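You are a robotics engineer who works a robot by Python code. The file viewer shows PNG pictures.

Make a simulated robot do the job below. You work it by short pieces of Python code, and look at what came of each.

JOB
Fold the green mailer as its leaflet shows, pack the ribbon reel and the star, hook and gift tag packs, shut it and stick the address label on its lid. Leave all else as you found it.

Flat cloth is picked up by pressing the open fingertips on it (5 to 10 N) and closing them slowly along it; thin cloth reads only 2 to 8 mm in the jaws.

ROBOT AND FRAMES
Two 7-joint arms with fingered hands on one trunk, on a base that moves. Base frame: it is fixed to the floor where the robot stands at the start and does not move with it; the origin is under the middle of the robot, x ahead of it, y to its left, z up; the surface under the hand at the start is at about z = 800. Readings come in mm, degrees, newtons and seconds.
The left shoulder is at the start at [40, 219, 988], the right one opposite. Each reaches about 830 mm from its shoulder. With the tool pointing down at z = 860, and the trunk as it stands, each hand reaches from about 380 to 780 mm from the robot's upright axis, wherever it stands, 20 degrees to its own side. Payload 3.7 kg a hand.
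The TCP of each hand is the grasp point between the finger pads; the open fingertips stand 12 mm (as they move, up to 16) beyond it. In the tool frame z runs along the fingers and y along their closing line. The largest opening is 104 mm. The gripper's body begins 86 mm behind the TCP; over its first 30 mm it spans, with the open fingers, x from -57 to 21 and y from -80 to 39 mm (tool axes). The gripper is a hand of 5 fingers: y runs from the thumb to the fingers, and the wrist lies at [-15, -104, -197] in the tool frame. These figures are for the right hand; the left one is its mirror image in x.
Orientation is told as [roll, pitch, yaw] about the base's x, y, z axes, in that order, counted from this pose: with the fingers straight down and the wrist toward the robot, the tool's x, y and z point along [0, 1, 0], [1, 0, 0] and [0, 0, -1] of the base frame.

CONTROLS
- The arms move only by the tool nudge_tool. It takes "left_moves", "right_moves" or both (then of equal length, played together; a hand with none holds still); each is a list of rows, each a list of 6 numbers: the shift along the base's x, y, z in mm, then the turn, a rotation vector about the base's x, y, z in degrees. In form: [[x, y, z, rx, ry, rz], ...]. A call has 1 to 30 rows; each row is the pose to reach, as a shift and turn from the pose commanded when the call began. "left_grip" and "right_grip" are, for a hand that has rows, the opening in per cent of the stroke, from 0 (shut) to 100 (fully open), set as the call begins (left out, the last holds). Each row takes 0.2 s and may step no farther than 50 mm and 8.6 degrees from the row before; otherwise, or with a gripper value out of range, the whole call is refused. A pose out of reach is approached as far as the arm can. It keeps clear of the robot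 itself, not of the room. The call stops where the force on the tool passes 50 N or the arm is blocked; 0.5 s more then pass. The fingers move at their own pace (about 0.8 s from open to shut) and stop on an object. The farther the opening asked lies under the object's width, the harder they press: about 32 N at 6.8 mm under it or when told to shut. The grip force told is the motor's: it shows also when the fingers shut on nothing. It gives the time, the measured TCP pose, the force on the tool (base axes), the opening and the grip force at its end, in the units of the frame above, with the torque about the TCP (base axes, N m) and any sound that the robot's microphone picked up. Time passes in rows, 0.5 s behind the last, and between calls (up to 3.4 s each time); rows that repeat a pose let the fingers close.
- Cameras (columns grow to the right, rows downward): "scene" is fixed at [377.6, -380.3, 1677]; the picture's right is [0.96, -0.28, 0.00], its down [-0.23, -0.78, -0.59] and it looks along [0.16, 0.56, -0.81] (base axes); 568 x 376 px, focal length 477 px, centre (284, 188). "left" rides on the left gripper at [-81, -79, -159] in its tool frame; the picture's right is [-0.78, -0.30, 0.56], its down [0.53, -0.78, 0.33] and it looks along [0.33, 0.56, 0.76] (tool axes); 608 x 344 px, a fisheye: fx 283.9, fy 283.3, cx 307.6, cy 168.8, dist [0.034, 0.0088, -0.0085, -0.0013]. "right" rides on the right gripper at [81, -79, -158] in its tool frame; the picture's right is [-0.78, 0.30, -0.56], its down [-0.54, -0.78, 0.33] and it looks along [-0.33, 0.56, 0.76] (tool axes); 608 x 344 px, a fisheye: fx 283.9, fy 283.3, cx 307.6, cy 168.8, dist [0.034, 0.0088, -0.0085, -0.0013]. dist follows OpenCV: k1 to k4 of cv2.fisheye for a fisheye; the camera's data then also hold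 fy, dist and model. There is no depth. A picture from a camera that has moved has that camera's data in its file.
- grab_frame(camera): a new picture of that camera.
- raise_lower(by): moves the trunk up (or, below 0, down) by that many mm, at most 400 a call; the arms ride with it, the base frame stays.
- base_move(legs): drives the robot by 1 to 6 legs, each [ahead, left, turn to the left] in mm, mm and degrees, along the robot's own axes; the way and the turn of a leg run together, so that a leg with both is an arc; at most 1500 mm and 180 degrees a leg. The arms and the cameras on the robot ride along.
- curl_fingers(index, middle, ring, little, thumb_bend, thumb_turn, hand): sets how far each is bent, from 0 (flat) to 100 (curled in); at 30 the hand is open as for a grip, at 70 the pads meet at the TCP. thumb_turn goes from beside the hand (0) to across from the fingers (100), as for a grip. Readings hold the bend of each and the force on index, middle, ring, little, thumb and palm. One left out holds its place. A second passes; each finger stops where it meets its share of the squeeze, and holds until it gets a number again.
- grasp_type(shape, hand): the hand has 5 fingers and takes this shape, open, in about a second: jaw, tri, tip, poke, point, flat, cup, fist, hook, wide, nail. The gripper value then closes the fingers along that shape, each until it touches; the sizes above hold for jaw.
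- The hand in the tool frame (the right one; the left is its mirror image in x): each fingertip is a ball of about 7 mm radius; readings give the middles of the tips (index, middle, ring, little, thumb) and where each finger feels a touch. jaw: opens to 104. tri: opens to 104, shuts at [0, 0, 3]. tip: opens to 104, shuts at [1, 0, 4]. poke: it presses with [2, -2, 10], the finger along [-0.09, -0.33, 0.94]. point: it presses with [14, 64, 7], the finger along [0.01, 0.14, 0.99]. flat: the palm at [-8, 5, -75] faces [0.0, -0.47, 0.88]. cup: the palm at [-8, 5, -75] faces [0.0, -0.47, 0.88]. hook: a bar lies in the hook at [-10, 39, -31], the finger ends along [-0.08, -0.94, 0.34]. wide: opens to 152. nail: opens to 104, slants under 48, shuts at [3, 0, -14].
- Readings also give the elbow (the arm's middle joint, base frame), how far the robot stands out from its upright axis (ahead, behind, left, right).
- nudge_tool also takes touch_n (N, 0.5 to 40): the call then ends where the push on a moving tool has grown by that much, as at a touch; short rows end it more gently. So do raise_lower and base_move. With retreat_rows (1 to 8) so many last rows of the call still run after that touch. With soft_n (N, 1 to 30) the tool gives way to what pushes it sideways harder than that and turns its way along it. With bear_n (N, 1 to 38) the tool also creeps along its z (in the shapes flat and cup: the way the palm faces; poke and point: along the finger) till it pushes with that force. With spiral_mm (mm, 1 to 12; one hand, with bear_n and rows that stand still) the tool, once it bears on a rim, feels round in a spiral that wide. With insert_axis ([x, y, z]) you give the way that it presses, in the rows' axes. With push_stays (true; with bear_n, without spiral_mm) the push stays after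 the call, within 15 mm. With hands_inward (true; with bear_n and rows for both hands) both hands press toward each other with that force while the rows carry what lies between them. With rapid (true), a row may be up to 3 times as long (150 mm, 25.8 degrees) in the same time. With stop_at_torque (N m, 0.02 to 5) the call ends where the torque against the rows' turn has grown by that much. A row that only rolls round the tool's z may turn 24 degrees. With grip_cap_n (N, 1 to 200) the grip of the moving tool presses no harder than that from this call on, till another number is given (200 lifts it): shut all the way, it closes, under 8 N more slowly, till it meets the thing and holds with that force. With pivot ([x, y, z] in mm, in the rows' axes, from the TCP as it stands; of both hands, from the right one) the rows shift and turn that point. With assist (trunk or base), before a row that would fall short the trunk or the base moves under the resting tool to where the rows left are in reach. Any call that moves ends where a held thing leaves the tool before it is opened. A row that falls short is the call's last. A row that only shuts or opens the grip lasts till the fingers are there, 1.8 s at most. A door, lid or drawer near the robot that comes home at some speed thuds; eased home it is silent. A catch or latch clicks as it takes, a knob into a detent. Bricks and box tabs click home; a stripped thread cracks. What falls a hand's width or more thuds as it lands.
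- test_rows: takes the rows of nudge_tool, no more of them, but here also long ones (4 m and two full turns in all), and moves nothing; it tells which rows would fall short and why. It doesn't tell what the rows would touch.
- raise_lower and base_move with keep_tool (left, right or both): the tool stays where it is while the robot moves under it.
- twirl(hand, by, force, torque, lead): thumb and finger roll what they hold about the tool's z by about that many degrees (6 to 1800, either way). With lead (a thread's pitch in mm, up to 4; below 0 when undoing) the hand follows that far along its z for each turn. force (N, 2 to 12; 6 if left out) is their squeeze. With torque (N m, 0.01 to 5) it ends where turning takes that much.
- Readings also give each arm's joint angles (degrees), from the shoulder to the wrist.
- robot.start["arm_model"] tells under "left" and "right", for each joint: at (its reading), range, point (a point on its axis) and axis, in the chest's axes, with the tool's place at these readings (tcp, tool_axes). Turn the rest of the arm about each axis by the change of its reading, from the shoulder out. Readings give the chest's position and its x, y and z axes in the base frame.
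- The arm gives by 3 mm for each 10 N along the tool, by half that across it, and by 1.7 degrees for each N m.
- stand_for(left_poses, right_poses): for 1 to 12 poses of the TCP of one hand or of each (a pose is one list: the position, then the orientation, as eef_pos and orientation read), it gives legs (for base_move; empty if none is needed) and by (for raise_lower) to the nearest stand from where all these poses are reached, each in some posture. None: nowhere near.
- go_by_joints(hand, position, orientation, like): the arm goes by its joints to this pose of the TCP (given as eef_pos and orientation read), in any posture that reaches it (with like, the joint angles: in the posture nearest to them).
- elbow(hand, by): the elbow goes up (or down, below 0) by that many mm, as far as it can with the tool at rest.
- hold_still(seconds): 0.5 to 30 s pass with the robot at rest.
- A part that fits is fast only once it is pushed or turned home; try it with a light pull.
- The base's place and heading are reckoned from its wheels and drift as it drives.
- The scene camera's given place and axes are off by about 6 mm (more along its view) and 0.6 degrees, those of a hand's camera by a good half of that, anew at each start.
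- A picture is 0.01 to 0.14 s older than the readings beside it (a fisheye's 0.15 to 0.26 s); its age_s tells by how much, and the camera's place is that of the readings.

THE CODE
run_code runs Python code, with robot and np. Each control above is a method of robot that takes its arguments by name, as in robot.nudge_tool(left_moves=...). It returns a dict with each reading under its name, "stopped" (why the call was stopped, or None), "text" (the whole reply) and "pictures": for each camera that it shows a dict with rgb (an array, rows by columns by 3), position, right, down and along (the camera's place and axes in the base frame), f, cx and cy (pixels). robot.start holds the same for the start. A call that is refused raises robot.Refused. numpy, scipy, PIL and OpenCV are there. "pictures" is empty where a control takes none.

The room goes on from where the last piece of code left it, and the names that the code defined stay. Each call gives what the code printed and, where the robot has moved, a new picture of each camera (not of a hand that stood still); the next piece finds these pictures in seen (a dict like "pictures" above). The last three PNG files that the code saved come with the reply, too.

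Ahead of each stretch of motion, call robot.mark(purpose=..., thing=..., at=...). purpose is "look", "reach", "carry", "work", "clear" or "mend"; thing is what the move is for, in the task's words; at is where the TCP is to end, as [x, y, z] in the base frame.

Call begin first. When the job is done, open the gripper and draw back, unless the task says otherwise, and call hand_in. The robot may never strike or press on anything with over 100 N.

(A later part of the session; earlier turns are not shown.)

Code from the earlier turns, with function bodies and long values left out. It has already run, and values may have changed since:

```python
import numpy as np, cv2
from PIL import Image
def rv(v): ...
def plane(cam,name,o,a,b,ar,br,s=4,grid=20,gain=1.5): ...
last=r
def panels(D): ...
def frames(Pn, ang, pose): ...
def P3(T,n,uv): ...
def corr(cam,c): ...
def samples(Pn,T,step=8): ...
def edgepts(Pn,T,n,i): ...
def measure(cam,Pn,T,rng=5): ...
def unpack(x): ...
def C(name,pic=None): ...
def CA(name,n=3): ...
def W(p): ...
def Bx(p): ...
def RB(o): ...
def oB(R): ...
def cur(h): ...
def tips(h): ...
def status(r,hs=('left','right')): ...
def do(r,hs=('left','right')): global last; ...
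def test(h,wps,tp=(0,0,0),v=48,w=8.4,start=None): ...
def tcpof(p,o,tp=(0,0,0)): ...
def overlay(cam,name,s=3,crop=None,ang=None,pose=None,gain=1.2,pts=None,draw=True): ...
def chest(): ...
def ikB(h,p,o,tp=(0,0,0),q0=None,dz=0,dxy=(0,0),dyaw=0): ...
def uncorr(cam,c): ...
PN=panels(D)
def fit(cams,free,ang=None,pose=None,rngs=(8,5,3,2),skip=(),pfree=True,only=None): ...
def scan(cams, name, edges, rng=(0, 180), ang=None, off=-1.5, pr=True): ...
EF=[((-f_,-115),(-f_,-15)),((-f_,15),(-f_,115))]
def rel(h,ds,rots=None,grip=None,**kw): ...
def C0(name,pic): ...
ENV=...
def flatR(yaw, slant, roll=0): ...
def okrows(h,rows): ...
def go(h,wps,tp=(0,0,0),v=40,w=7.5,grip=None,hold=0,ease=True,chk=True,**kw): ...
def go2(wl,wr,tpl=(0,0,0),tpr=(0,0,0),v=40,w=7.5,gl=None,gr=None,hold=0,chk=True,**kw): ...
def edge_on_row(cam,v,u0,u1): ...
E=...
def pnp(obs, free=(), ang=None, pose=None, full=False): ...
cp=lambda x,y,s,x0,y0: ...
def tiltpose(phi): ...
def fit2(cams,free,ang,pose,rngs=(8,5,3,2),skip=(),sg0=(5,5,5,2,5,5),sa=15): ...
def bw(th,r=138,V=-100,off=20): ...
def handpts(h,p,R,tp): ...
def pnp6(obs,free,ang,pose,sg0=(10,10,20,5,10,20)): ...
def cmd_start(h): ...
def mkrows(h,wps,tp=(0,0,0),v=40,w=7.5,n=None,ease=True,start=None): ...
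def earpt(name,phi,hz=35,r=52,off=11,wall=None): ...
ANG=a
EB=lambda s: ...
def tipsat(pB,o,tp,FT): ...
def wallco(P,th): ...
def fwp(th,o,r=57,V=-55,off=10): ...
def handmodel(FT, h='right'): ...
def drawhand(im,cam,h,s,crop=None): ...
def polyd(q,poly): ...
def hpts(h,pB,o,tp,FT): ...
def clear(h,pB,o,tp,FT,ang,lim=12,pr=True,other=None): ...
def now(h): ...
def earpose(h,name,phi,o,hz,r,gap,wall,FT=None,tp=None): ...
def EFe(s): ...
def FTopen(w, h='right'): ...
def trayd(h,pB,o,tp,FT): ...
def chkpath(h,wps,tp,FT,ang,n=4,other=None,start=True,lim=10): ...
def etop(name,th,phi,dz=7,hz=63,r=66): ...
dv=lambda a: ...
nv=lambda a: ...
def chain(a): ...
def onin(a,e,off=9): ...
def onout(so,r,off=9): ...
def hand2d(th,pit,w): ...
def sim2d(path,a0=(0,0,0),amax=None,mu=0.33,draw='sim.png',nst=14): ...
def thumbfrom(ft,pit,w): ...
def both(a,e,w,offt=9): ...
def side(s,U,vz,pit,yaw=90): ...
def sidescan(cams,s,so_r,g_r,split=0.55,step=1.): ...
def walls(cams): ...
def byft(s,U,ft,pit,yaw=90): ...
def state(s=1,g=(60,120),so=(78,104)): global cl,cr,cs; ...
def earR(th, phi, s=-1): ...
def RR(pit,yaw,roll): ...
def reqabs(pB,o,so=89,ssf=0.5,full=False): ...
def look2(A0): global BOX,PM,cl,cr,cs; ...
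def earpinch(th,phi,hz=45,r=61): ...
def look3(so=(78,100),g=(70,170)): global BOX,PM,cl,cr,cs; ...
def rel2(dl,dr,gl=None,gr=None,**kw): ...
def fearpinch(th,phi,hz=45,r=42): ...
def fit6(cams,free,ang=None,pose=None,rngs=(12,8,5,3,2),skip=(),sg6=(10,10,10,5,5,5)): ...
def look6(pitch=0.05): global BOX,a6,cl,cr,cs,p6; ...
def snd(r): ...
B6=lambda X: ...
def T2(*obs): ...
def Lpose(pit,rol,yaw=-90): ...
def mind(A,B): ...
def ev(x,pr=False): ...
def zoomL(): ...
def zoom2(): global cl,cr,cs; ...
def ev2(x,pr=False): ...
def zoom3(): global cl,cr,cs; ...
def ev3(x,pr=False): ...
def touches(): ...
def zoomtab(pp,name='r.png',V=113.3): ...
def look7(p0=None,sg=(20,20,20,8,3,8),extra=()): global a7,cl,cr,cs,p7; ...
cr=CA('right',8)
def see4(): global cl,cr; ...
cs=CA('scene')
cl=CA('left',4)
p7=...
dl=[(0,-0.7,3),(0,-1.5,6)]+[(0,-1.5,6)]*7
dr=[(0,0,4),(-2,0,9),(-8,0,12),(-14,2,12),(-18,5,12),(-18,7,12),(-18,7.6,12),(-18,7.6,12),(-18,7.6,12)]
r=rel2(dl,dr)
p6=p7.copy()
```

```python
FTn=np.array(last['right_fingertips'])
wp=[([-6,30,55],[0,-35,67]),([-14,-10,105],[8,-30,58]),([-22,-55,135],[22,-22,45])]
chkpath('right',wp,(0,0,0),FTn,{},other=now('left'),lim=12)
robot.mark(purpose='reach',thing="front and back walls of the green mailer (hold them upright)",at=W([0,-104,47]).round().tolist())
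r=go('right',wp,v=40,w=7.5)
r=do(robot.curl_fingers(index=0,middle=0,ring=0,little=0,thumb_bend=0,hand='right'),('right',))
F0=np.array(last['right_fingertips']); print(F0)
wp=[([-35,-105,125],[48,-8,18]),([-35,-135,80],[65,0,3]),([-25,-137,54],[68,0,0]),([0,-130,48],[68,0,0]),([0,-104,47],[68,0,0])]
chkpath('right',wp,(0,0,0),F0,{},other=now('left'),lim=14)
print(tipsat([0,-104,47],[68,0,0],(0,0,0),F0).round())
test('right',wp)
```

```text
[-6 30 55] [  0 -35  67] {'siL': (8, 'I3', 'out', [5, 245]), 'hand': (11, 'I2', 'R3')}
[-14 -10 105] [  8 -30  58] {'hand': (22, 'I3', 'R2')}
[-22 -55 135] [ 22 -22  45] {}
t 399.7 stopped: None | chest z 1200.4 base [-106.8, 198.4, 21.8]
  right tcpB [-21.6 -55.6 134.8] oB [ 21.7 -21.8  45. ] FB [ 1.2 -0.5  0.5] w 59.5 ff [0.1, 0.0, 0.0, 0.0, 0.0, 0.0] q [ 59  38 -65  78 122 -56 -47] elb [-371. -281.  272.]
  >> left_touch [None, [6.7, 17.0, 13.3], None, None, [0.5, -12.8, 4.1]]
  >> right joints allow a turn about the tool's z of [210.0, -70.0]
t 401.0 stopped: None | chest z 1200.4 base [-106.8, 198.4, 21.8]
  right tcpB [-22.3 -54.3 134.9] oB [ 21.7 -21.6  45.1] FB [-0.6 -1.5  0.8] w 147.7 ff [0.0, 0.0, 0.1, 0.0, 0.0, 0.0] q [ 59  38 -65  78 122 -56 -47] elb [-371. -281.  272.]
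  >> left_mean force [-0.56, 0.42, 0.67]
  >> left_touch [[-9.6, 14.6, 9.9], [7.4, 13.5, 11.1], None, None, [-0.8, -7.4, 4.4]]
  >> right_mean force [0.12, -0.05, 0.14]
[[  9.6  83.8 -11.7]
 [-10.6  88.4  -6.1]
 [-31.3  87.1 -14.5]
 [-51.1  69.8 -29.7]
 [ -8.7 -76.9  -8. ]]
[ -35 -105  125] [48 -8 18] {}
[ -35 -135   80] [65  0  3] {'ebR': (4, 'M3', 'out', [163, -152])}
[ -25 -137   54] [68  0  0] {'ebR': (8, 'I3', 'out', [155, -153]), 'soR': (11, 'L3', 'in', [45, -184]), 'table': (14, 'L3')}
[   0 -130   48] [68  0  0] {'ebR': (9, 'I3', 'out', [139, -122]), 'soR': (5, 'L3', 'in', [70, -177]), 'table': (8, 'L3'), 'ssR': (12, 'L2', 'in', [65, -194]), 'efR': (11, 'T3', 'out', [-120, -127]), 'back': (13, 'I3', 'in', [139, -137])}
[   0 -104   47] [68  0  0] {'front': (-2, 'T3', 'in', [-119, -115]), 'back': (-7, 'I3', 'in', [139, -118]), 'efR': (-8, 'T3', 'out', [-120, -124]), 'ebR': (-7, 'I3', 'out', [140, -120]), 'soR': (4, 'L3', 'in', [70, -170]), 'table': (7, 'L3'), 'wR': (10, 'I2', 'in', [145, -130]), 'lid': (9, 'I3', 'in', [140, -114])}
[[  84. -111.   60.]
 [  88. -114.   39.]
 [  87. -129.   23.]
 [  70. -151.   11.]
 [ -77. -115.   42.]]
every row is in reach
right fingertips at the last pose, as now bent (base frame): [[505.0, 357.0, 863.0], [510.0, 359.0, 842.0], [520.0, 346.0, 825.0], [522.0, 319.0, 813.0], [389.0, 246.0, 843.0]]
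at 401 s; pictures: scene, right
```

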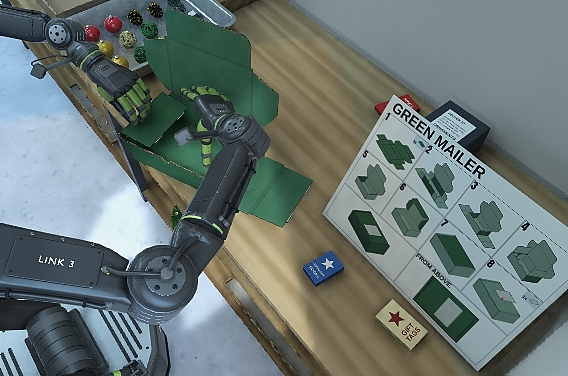

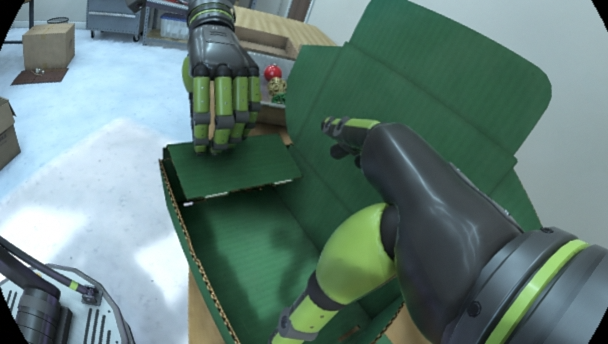

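```python
look7(p6)
p6=p7.copy(); BOX=np.r_[p6[:2],803,p6[3]]
ANG['front']=scan([cl,cr,cs],'front',EF,(76,100))[1][0]
ANG.update(sidescan([cl,cr,cs],1,(72,98),(100,160),split=0.45))
status(last); touches(); print(tips('left').round(1)); print(ANG)
overlay(cr,'s.png',s=2,gain=1.8,pose=p7)
overlay(cl,'l.png',s=4,gain=2.2,crop=(200,60,460,340),pose=p7)
overlay(cs,'r.png',s=4,gain=1.6,crop=(60,0,320,270),pose=p7)
```

```text
n [33, 30, 92] med 0.16 [378.4 373.2 803.3  44.5   0.1  -0.2] {'back': 83.2}
front [(96.0, 0.008), (85.0, 0.209), (85.0, 0.157)]
[(np.float64(0.048), 81.0, 104.5), (np.float64(0.048), 82.0, 103.0), (np.float64(0.045), 80.0, 106.0), (np.float64(0.044), 83.0, 100.0)]
t 401.0 stopped: None | chest z 1200.4 base [-106.8, 198.4, 21.8]
  left tcpB [-30.2 135.   82.8] oB [  0.4 -21.4 -96.9] FB [0.4 1.7 3.2] w 22.4 ff [0.5, 1.3, 0.1, 0.1, 2.6, 0.0] q [ 47  54 -66 106 102 -35 -47] elb [-108.  571.  264.]
  right tcpB [-24.1 -39.9 134.9] oB [ 21.7 -21.6  43.4] FB [-0.6 -1.5  0.8] w 147.7 ff [0.0, 0.0, 0.1, 0.0, 0.0, 0.0] q [ 59  38 -65  78 122 -56 -47] elb [-380. -256.  272.]
  >> left_mean force [-0.56, 0.42, 0.67]
  >> left_touch [[-9.6, 14.6, 9.9], [7.4, 13.5, 11.1], None, None, [-0.8, -7.4, 4.4]]
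  >> right_mean force [0.12, -0.05, 0.14]
left touch [[-41.7, 119.0, 78.8], [-24.8, 117.6, 77.4], None, None, [-30.3, 140.3, 76.0]]
[[-37.9 121.7  85.7]
 [-21.1 117.2  86.9]
 [ -4.3 118.8  88.1]
 [  9.7 119.8  99.6]
 [-30.2 144.8  78.5]]
{'front': 85.0, 'back': np.float64(83.2074057361933), 'wR': np.float64(5.93850542752475), 'lid': np.float64(-0.20371935950429956), 'ebR': 80, 'ebL': 90, 'efR': 80, 'wL': np.float64(-0.11023784248675754), 'efL': 90, 'soL': np.float64(81.0), 'ssL': np.float64(47.025), 'siL': np.float64(57.475)}
at 401 s; pictures: s.png, l.png, r.png
```

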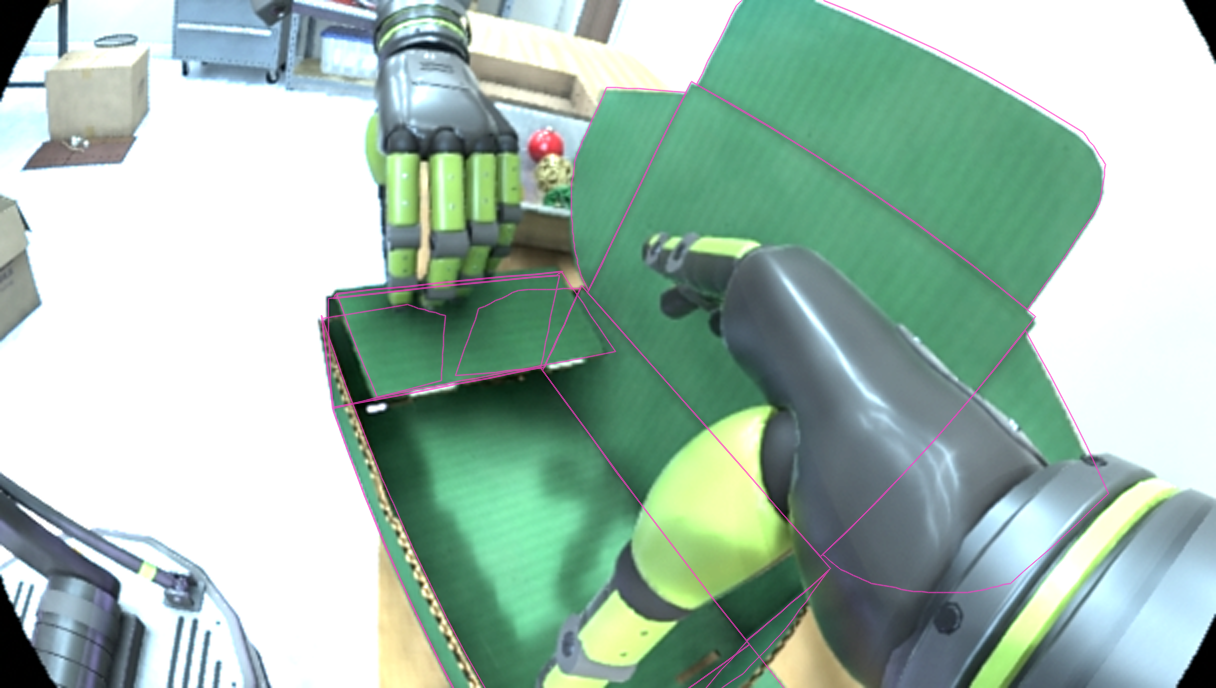

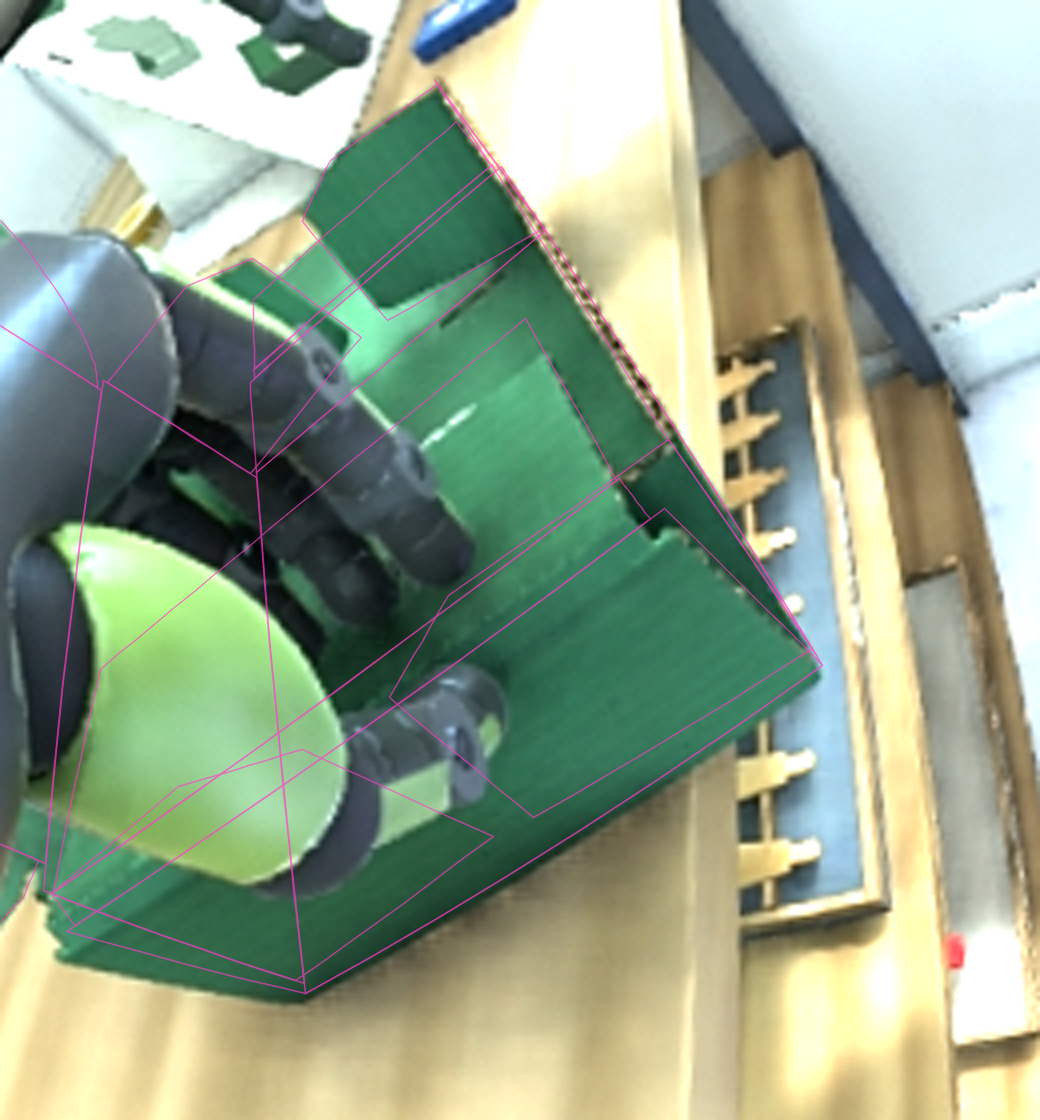

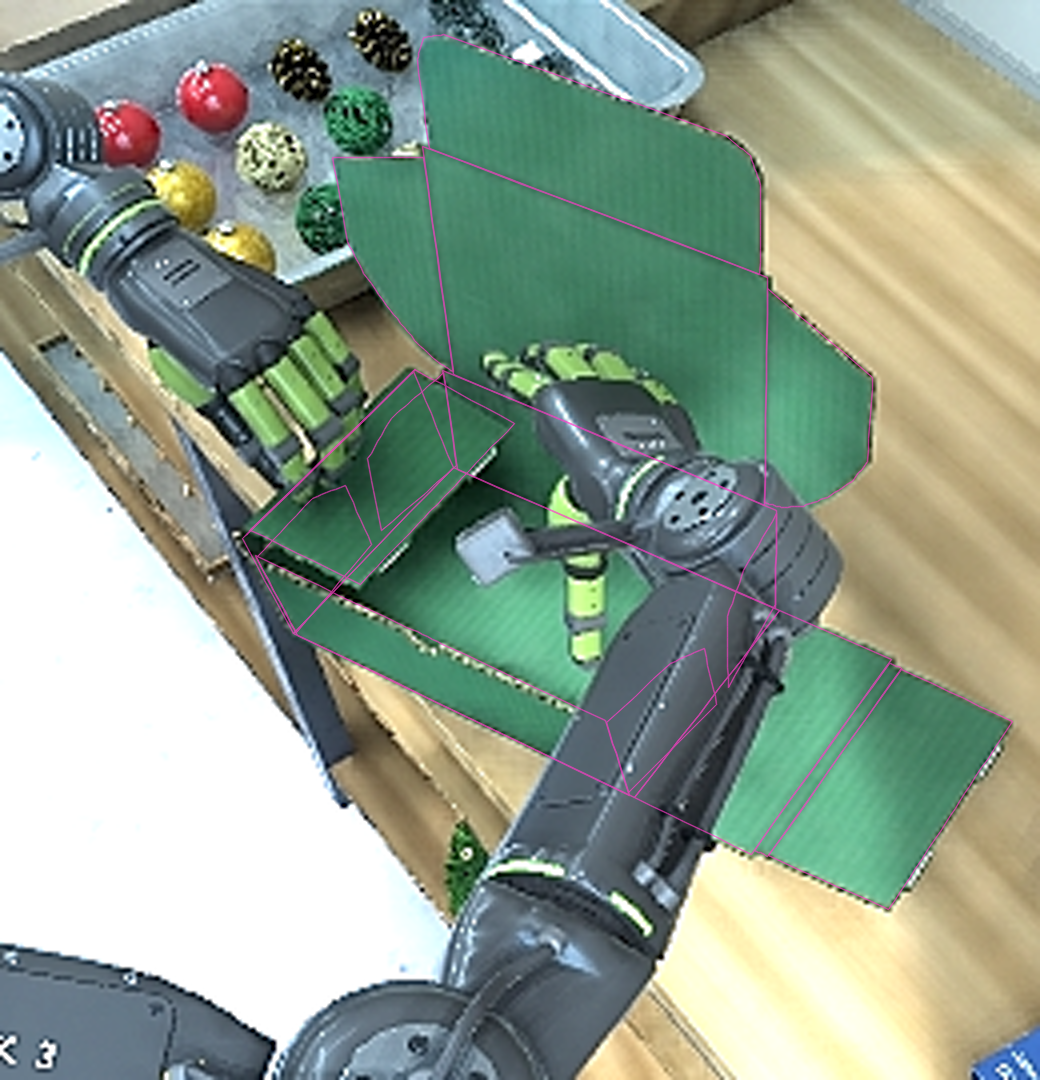

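```python
ANG.update(soL=78,ssL=50,siL=60)
Fx=np.array([(10,100,-22),(-10,103,-18),(-31,100,-25),(-51,84,-40),(-9,-92,-18.)])
wp=[([-38,-100,128],[46,-9,20]),([-38,-135,85],[65,0,3]),([-26,-138,56],[68,0,0]),([-4,-128,50],[68,0,0])]
chkpath('right',wp,(0,0,0),Fx,{},other=now('left'),lim=14)
r=go('right',wp,v=35,w=7.5)
F0=np.array(last['right_fingertips']); print(F0); print(tips('right').round())
chkpath('right',[([0,-104,47],[68,0,0])],(0,0,0),F0,{},lim=14)
cr=CA('right'); overlay(cr,'s.png',s=2,gain=1.8,pose=p6)
```

```text
[ -38 -100  128] [46 -9 20] {}
[ -38 -135   85] [65  0  3] {'wR': (12, 'R3', 'in', [179, -137])}
[ -26 -138   56] [68  0  0] {'wR': (14, 'I3', 'in', [171, -150])}
[  -4 -128   50] [68  0  0] {'soR': (11, 'L3', 'in', [80, -184]), 'table': (14, 'L3')}
t 402.5 stopped: stopped in row 6 (left hand): the held thing left the tool; the commanded pose is now the measured one | chest z 1199.3 base [-106.8, 198.4, 21.8]
  right tcpB [-36.3 -85.8 130.1] oB [ 40.2 -13.5  25.4] FB [ 0.2 -0.1  0.3] w 161.9 ff [0.1, 0.0, 0.0, 0.0, 0.0, 0.0] q [ 59  42 -65  72 129 -59 -34] elb [-393. -269.  276.]
  >> right joints allow a turn about the tool's z of [170.0, -50.0]
  >> stopped in row 6 (left hand) the held thing left the tool; the commanded pose is now the measured one
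[[ 11.1  97.2 -25.6]
 [-10.9 105.2 -19.5]
 [-32.1  98.6 -24.4]
 [-54.4  76.2 -37. ]
 [ -8.7 -76.9  -8. ]]
[[  47.  -55.  179.]
 [  63.  -62.  162.]
 [  68.  -81.  151.]
 [  60. -112.  141.]
 [ -99. -129.  113.]]
[   0 -104   47] [68  0  0] {'lid': (-6, 'R3', 'in', [167, -111]), 'wR': (-6, 'R3', 'in', [167, -111]), 'front': (-6, 'T3', 'in', [-138, -119]), 'back': (-6, 'M3', 'out', [156, -118]), 'efR': (-8, 'T3', 'out', [-123, -125]), 'ebR': (-4, 'M3', 'in', [156, -116]), 'soR': (3, 'L3', 'in', [76, -159]), 'table': (6, 'L3')}
at 403 s; pictures: scene, right, s.png
```

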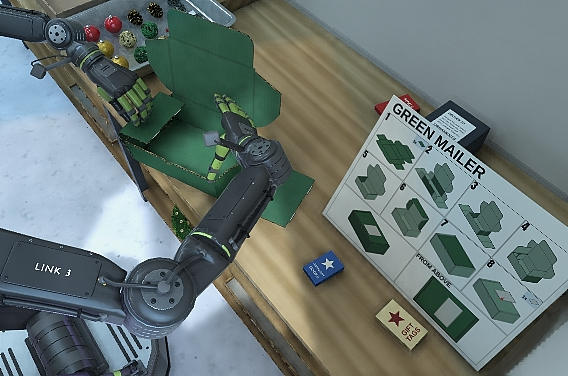

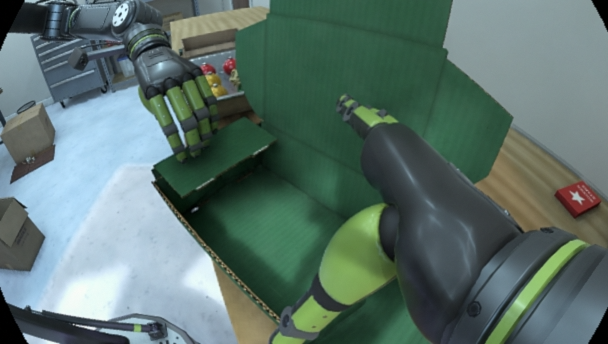

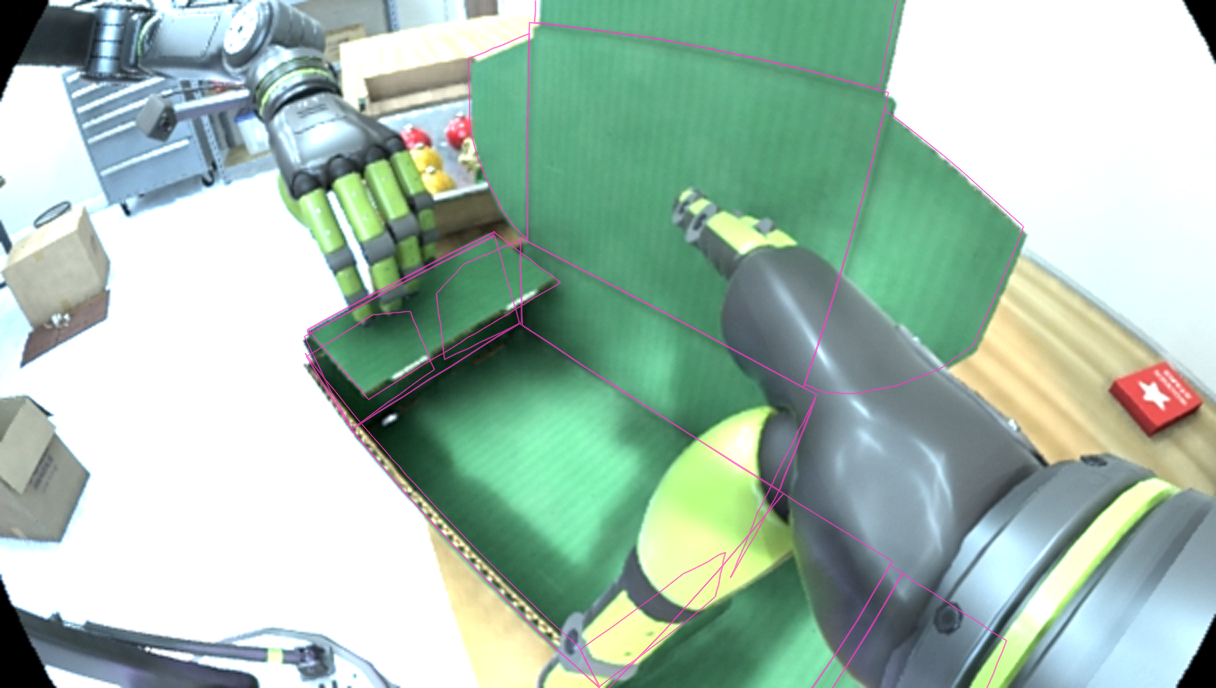

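```python
status(last,('left',))
Fw=np.array([(8,84,-12),(-10,86,-9),(-31,85,-16),(-50,70,-30),(-3,-85,-13.)])
wp=[([-38,-128,100],[60,-3,7]),([-30,-138,62],[68,0,0]),([-10,-132,49],[68,0,0])]
chkpath('right',wp,(0,0,0),Fw,{},lim=14)
r=go('right',wp,v=30,w=7.5,grip=100)
print(np.array(last['right_fingertips']))
r=do(robot.curl_fingers(index=0,middle=0,ring=0,little=0,hand='right'))
F0=np.array(last['right_fingertips']); print(F0); print(tips('right').round())
look7(p6)
```

```text
t 402.5 stopped: stopped in row 6 (left hand): the held thing left the tool; the commanded pose is now the measured one | chest z 1199.3 base [-106.8, 198.4, 21.8]
  left tcpB [-31.3 132.8  84.1] oB [  0.5 -21.4 -96.8] FB [-0.2  0.8  0.4] w 24.3 ff [0.0, 0.1, 0.0, 0.0, 0.2, 0.0] q [ 47  54 -66 106 102 -35 -47] elb [-108.  571.  264.]
  >> right joints allow a turn about the tool's z of [170.0, -50.0]
  >> stopped in row 6 (left hand) the held thing left the tool; the commanded pose is now the measured one
[ -38 -128  100] [60 -3  7] {'ebR': (14, 'R3', 'out', [160, -159])}
[ -30 -138   62] [68  0  0] {'ebR': (6, 'M3', 'out', [152, -155])}
[ -10 -132   49] [68  0  0] {'ebR': (10, 'I3', 'out', [138, -132]), 'soR': (7, 'L3', 'in', [60, -179]), 'table': (10, 'L3'), 'ssR': (14, 'L3', 'in', [57, -190])}
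t 404.4 stopped: None | chest z 1199.3 base [-106.8, 198.4, 21.8]
  right tcpB [ -11.5 -132.5   50.5] oB [68.2 -0.3  0. ] FB [ 0.4 -0.1  0. ] w 151.7 ff [0.0, 0.1, 0.1, 0.0, 0.0, 0.0] q [ 49  31 -59  41 142 -64 -29] elb [-371. -224.  223.]
  >> left_touch [None, None, None, None, [1.7, -13.9, 7.1]]
  >> right joints allow a turn about the tool's z of [100.0, -10.0]
[[  5.9  82.5 -14.1]
 [-10.5  83.  -13.2]
 [-26.9  82.6 -16.9]
 [-45.8  78.  -37.8]
 [  0.2 -84.3 -14.3]]
t 405.8 stopped: None | chest z 1199.3 base [-106.8, 198.4, 21.8]
  left tcpB [-30.5 131.9  84.8] oB [  0.4 -21.5 -96.9] FB [-0.1  0.5  1.1] w 22.8 ff [0.1, 0.9, 0.0, 0.0, 0.1, 0.0] q [ 47  54 -66 106 102 -35 -47] elb [-108.  571.  264.]
  right tcpB [ -10.7 -132.9   49. ] oB [68.1 -0.2  0. ] FB [-0.6 -0.2  0.2] w 165.3 ff [0.0, 0.0, 0.0, 0.0, 0.0, 0.0] q [ 49  31 -59  41 142 -64 -29] elb [-372. -224.  223.]
  >> left_mean force [-0.6, 0.39, 0.56]
  >> left_touch [None, [7.6, 17.8, 12.0], None, None, None]
  >> right_mean force [0.15, -0.07, -0.08]
[[ 12.5  95.9 -25.5]
 [ -9.9  93.6 -11.5]
 [-32.8  97.1 -23.3]
 [-53.6  75.9 -36.6]
 [  0.2 -84.3 -14.3]]
[[  85. -152.   70.]
 [  83. -147.   44.]
 [  86. -167.   28.]
 [  65. -187.   13.]
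 [ -95. -146.   54.]]
n [26, 69, 86] med 0.23 [383.6 369.2 802.3  45.2  -0.6  -0.4] {'back': 81.3}
at 406 s; pictures: scene, right, s.png, l.png, r.png
```

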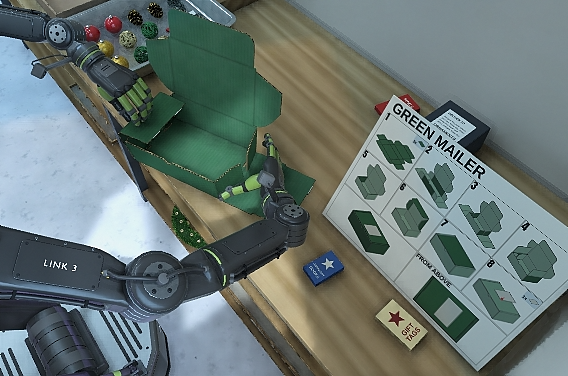

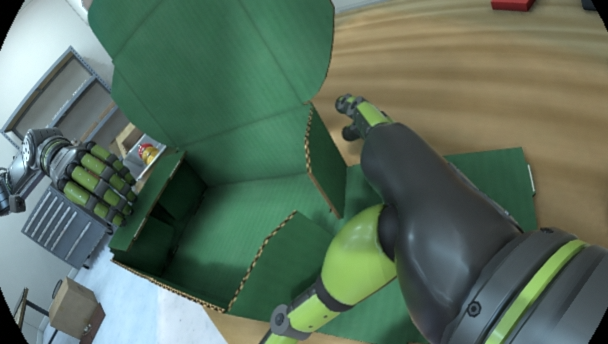

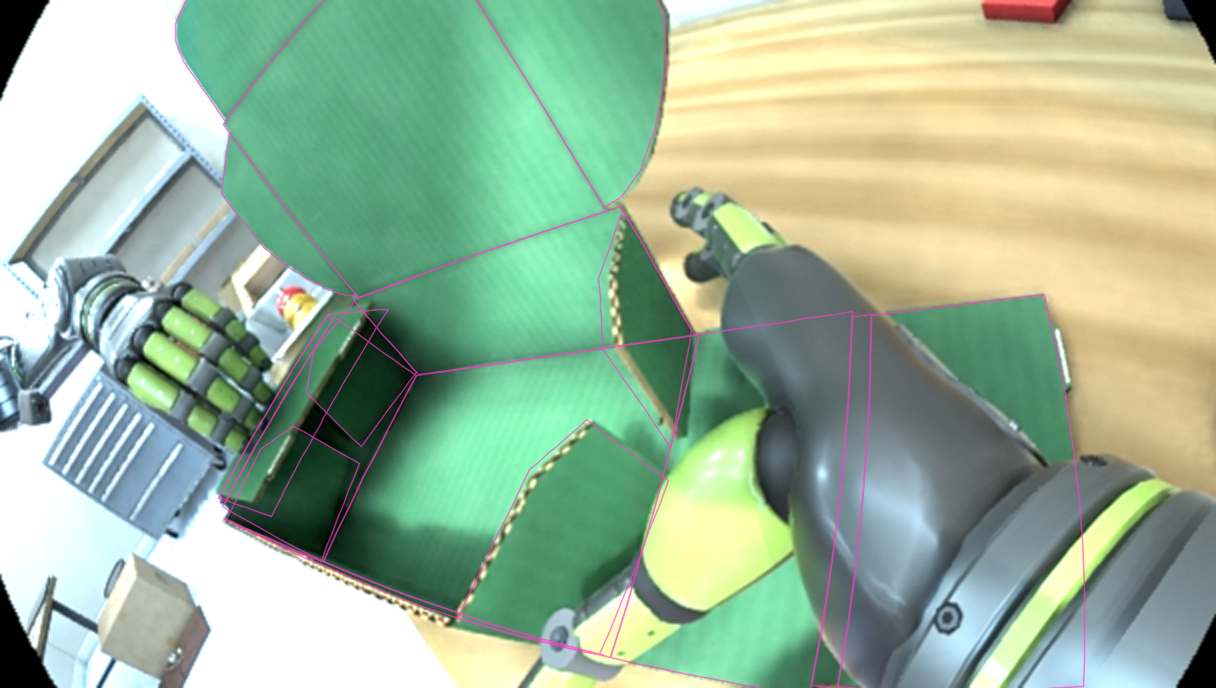

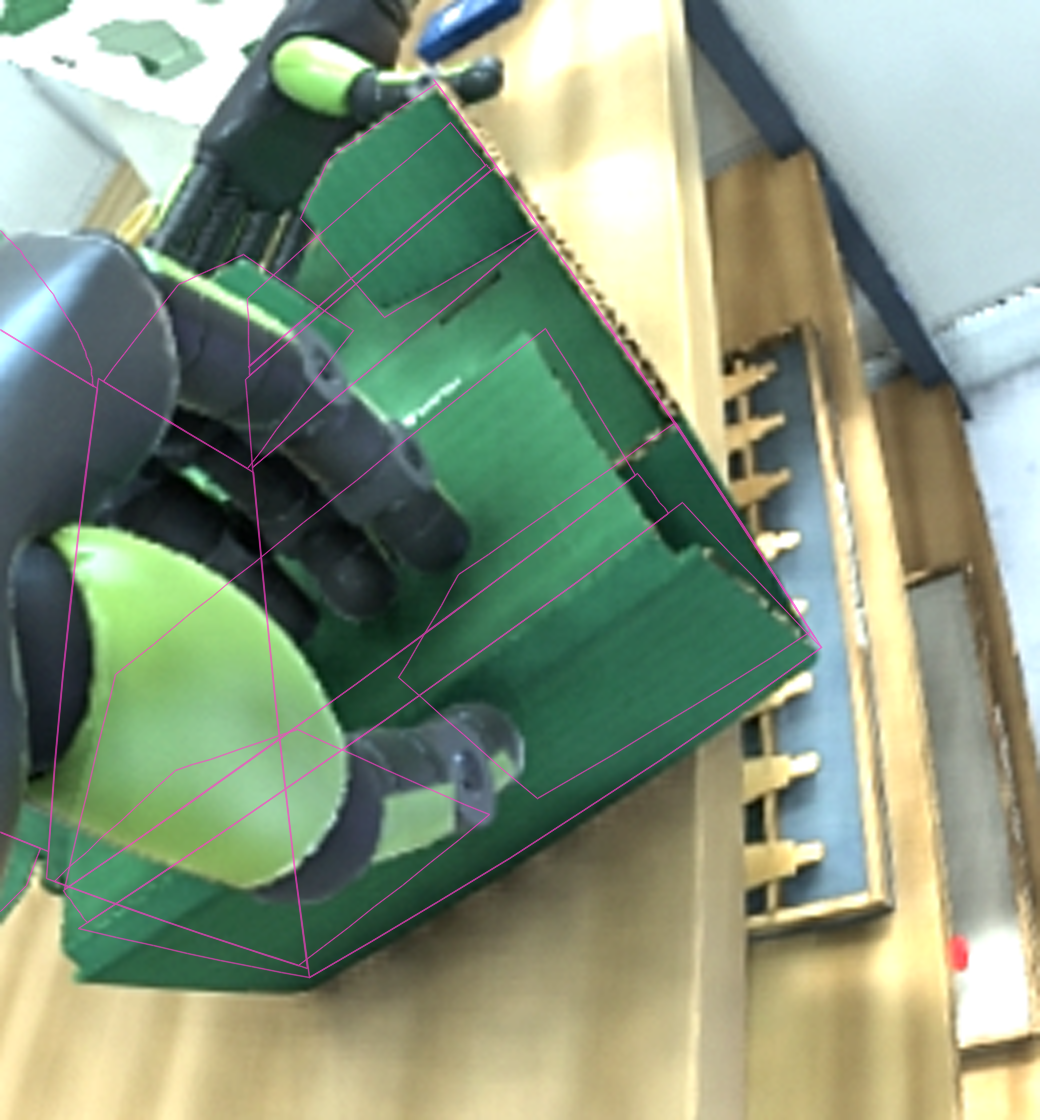

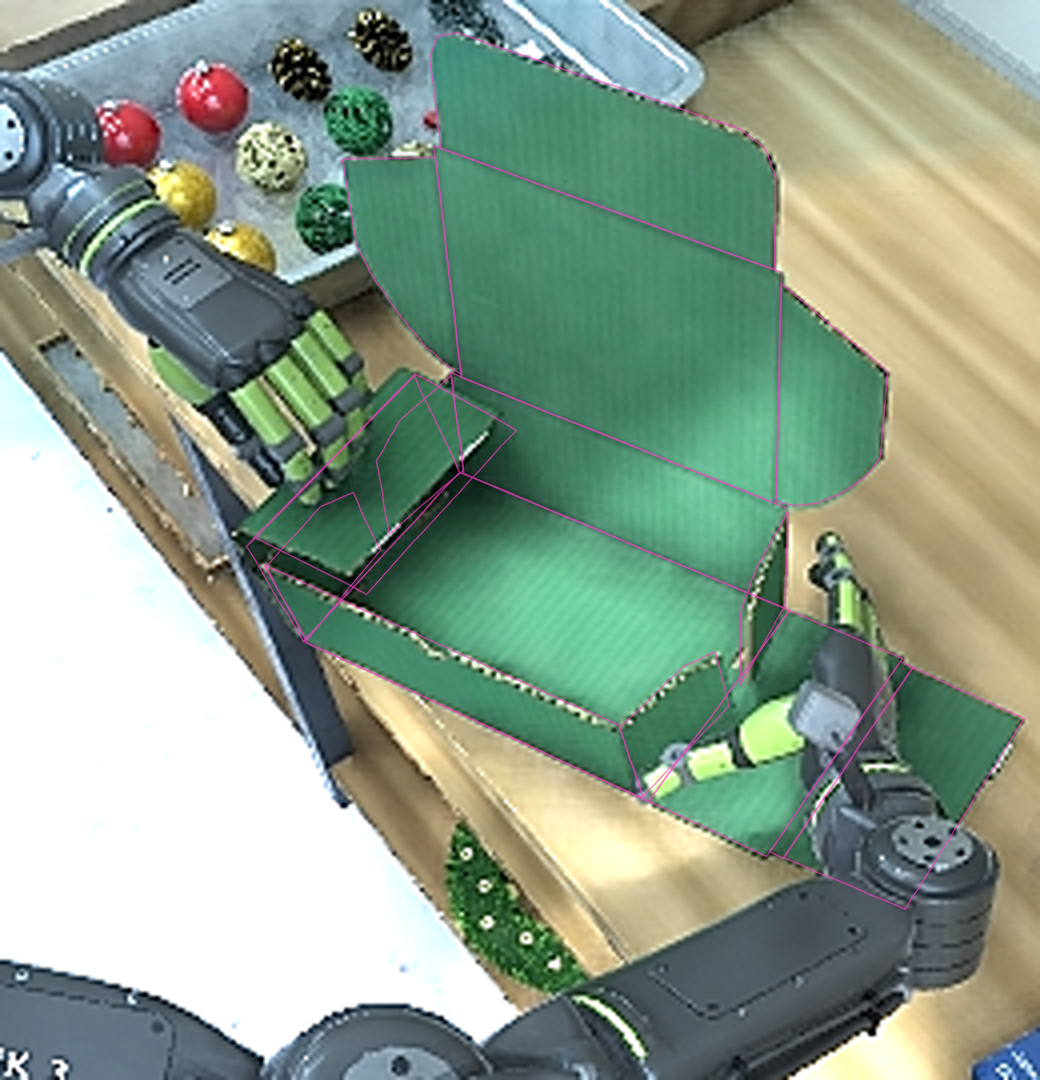

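```python
p6=p7.copy(); BOX=np.r_[p6[:2],803,p6[3]]
ANG.update(soL=70,ssL=50,siL=62)
print(scan([cl,cr,cs],'front',EF,(76,100)))
EB=[((154.8,-117.7),(77.8,-117.7))]
F0=np.array([[11.1,97.2,-25.6],[-10.9,105.2,-19.5],[-32.1,98.6,-24.4],[-54.4,76.2,-37.],[0.2,-84.3,-14.3]])
ANG.update(ebR=70,efR=78,front=84.5)
a8,p8=fit6([cl,cr,cs],['back','lid','ebR','efR'],pose=p6,rngs=(8,5,3,2),skip=('ebL','efL','siL','ssL','soL','front'),sg6=(5,5,1,3,0.2,0.2))
status(last,('right',))
for o,t in (([86,0,-1],[-8,-101,61]),([82,0,0],[-8,-101,57])):
    print(tipsat(t,o,(0,0,0),F0).round(1).tolist()); clear('right',t,o,(0,0,0),F0,{},lim=12); print(ikB('right',t,o))
Rm,tm=frames(PN,{},p6)['base']
A=plane(cr,None,tm-Rm[:,1]*119,Rm[:,0],-Rm[:,2],(50,110),(-90,10),s=8,grid=10,gain=2.2)
B_=plane(cr,None,tm-Rm[:,1]*119,Rm[:,0],-Rm[:,2],(-110,-50),(-90,10),s=8,grid=10,gain=2.2)
C_=plane(cl,None,tm-Rm[:,1]*119,Rm[:,0],-Rm[:,2],(-110,-50),(-90,10),s=8,grid=10,gain=2.2)
Image.fromarray(np.hstack([B_,C_,A])).save('s.png')
```

```text
front [(84.0, 0.047), (84.5, 0.078), (84.0, 0.173)]
[(84.0, 0.047), (84.5, 0.078), (84.0, 0.173)]
n [28, 69, 86] med 0.23 [383.8 369.5 802.3  45.2  -0.6  -0.4] {'back': 81.8, 'lid': -0.9, 'ebR': 86.5, 'efR': 78.0}
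t 405.8 stopped: None | chest z 1199.3 base [-106.8, 198.4, 21.8]
  right tcpB [ -13.3 -126.3   49. ] oB [68.1 -0.2 -0.7] FB [-0.6 -0.2  0.2] w 165.3 ff [0.0, 0.0, 0.0, 0.0, 0.0, 0.0] q [ 49  31 -59  41 142 -64 -29] elb [-376. -213.  223.]
  >> left_mean force [-0.6, 0.39, 0.56]
  >> left_touch [None, [7.6, 17.8, 12.0], None, None, None]
  >> right_mean force [0.15, -0.07, -0.08]
[[88.8, -127.5, 73.9], [96.8, -123.0, 51.5], [90.1, -129.3, 30.7], [67.5, -143.0, 9.3], [-92.5, -113.8, 62.2]]
[  -8 -101   61] [86  0 -1] {'front': (-3, 'T3', 'out', [-141, -120]), 'back': (2, 'M3', 'out', [131, -126]), 'lid': (11, 'I3', 'in', [152, -127]), 'efR': (-2, 'T3', 'out', [-142, -114]), 'ebR': (-1, 'I3', 'out', [152, -121]), 'wR': (2, 'I3', 'out', [152, -127]), 'soR': (2, 'L3', 'in', [67, -143]), 'ssR': (11, 'palmL', 'in', [12, -192]), 'table': (5, 'L3')}
q [ 49  21 -53  23 150 -78 -30] err 0.0 elbow [-337. -172.  206.] wrist [-116. -297.   60.]
[[89.2, -124.8, 71.6], [97.2, -121.8, 48.9], [90.6, -129.6, 28.6], [68.2, -145.2, 8.3], [-92.3, -115.1, 59.2]]
[  -8 -101   57] [82  0  0] {'front': (-3, 'T3', 'out', [-138, -118]), 'back': (0, 'I3', 'in', [150, -125]), 'lid': (9, 'I3', 'in', [150, -125]), 'efR': (-2, 'T3', 'out', [-139, -113]), 'ebR': (-3, 'I3', 'out', [150, -120]), 'wR': (3, 'I3', 'out', [150, -125]), 'soR': (1, 'L3', 'in', [68, -145]), 'table': (4, 'L3')}
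q [ 49  22 -55  26 148 -75 -30] err 0.0 elbow [-341. -178.  209.] wrist [-112. -298.   70.]
at 406 s; pictures: s.png
```

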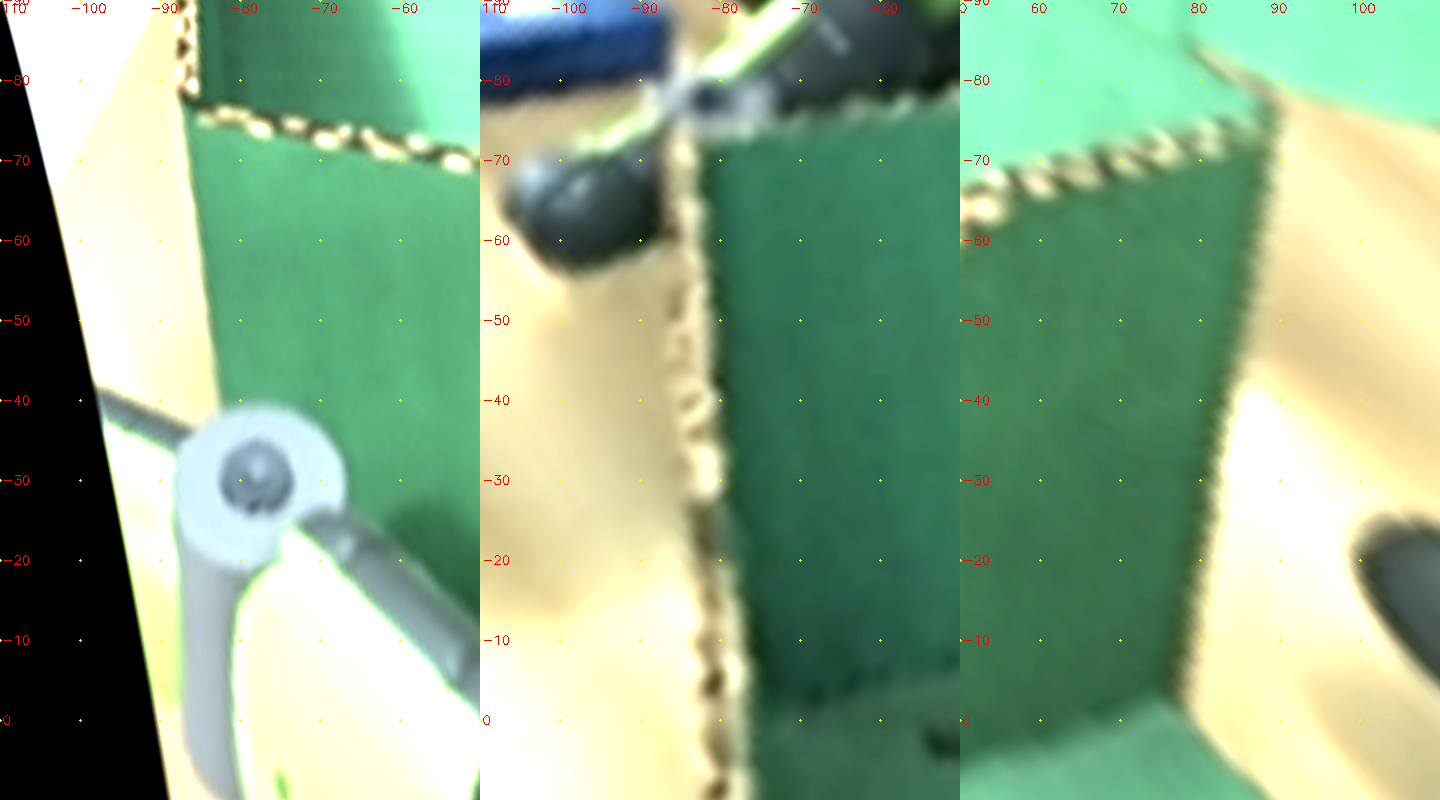

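```python
ANG.update(back=81.8,ebR=82)
r=go('right',[([-11,-120,55],[77,0,0]),([-9,-110,58],[82,0,0]),([-9,-102,58],[82,0,0])],v=9,w=5)
snd(r); touches(); print(np.array(last['right_fingertips'])); print(tips('right').round(1)); print(last['right_bend'])
if r['stopped'] is None:
    robot.mark(purpose='work',thing="front and back walls of the green mailer (hold them upright)",at=cur('right')[0].round().tolist())
    r=do(robot.curl_fingers(middle=14,hand='right'))
    snd(r); touches(); print(np.array(last['right_fingertips'])); print(tips('right').round(1)); print(last['right_bend'])
look7(p6)
```

```text
t 407.4 stopped: None | chest z 1199.8 base [-106.8, 198.4, 21.8]
  right tcpB [ -10.5 -101.1   57.4] oB [82.   0.1 -0.1] FB [-0.1 -1.3 -0.8] w 165.8 ff [0.0, 0.0, 0.1, 0.0, 1.5, 0.0] q [ 47  22 -46  28 140 -76 -28] elb [-348. -178.  205.]
  >> left_touch [None, [7.0, 17.5, 12.0], None, None, [0.3, -13.8, 7.4]]
  >> right_touch [None, None, None, None, [0.0, -72.8, -14.4]]
  >> right joints allow a turn about the tool's z of [90.0, 0.0]
SOUND: [] []
left touch [None, [-25.2, 117.4, 80.0], None, None, [-27.9, 148.8, 72.8]]
right touch [None, None, None, None, [-83.3, -115.3, 59.5]]
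[[ 12.5  95.9 -25.5]
 [ -9.6 106.2 -18.8]
 [-32.6  98.2 -24. ]
 [-53.6  75.9 -36.6]
 [ -1.2 -84.  -15.3]]
[[  85.4 -124.9   73.2]
 [  95.7 -121.3   50.3]
 [  87.6 -129.7   28.3]
 [  65.2 -145.     9.3]
 [ -94.5 -116.3   58.5]]
[0.0, 0.0, 0.0, 0.0, 0.0, 100.0]
t 408.7 stopped: None | chest z 1199.8 base [-106.8, 198.4, 21.8]
  left tcpB [-29.6 139.   84.5] oB [  0.3 -21.5 -97.5] FB [-0.4  0.4 -0.7] w 26.3 ff [0.0, 0.0, 0.1, 0.0, 0.4, 0.0] q [ 47  54 -66 106 102 -35 -47] elb [-101.  579.  264.]
  right tcpB [ -8.1 -99.7  57.8] oB [82.   0.1 -0.1] FB [-0.  -0.1  0.3] w 165.8 ff [0.0, 0.1, 0.0, 0.1, 0.1, 0.0] q [ 47  22 -46  28 140 -76 -28] elb [-352. -173.  205.]
  >> left_mean force [-0.65, 0.65, 0.38]
  >> left_touch [None, None, None, None, [0.3, -13.5, 5.8]]
  >> right_mean force [1.17, -0.35, 0.16]
SOUND: [] []
left touch [None, None, None, None, [-27.9, 149.3, 74.2]]
[[ 12.5  95.9 -25.5]
 [ -8.8  83.4  -3.1]
 [-32.6  98.2 -24. ]
 [-53.6  75.9 -36.6]
 [ -1.2 -84.  -15.3]]
[[  87.8 -123.5   73.6]
 [  75.3 -104.2   49.4]
 [  90.  -128.3   28.7]
 [  67.6 -143.6    9.7]
 [ -92.1 -114.9   58.9]]
[0.0, 16.0, 0.0, 0.0, 0.0, 100.0]
n [37, 64, 60] med 0.33 [370.5 362.4 802.9  40.8   0.8   0.6] {'back': 85.3}
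at 409 s; pictures: scene, right, s.png, l.png, r.png
```

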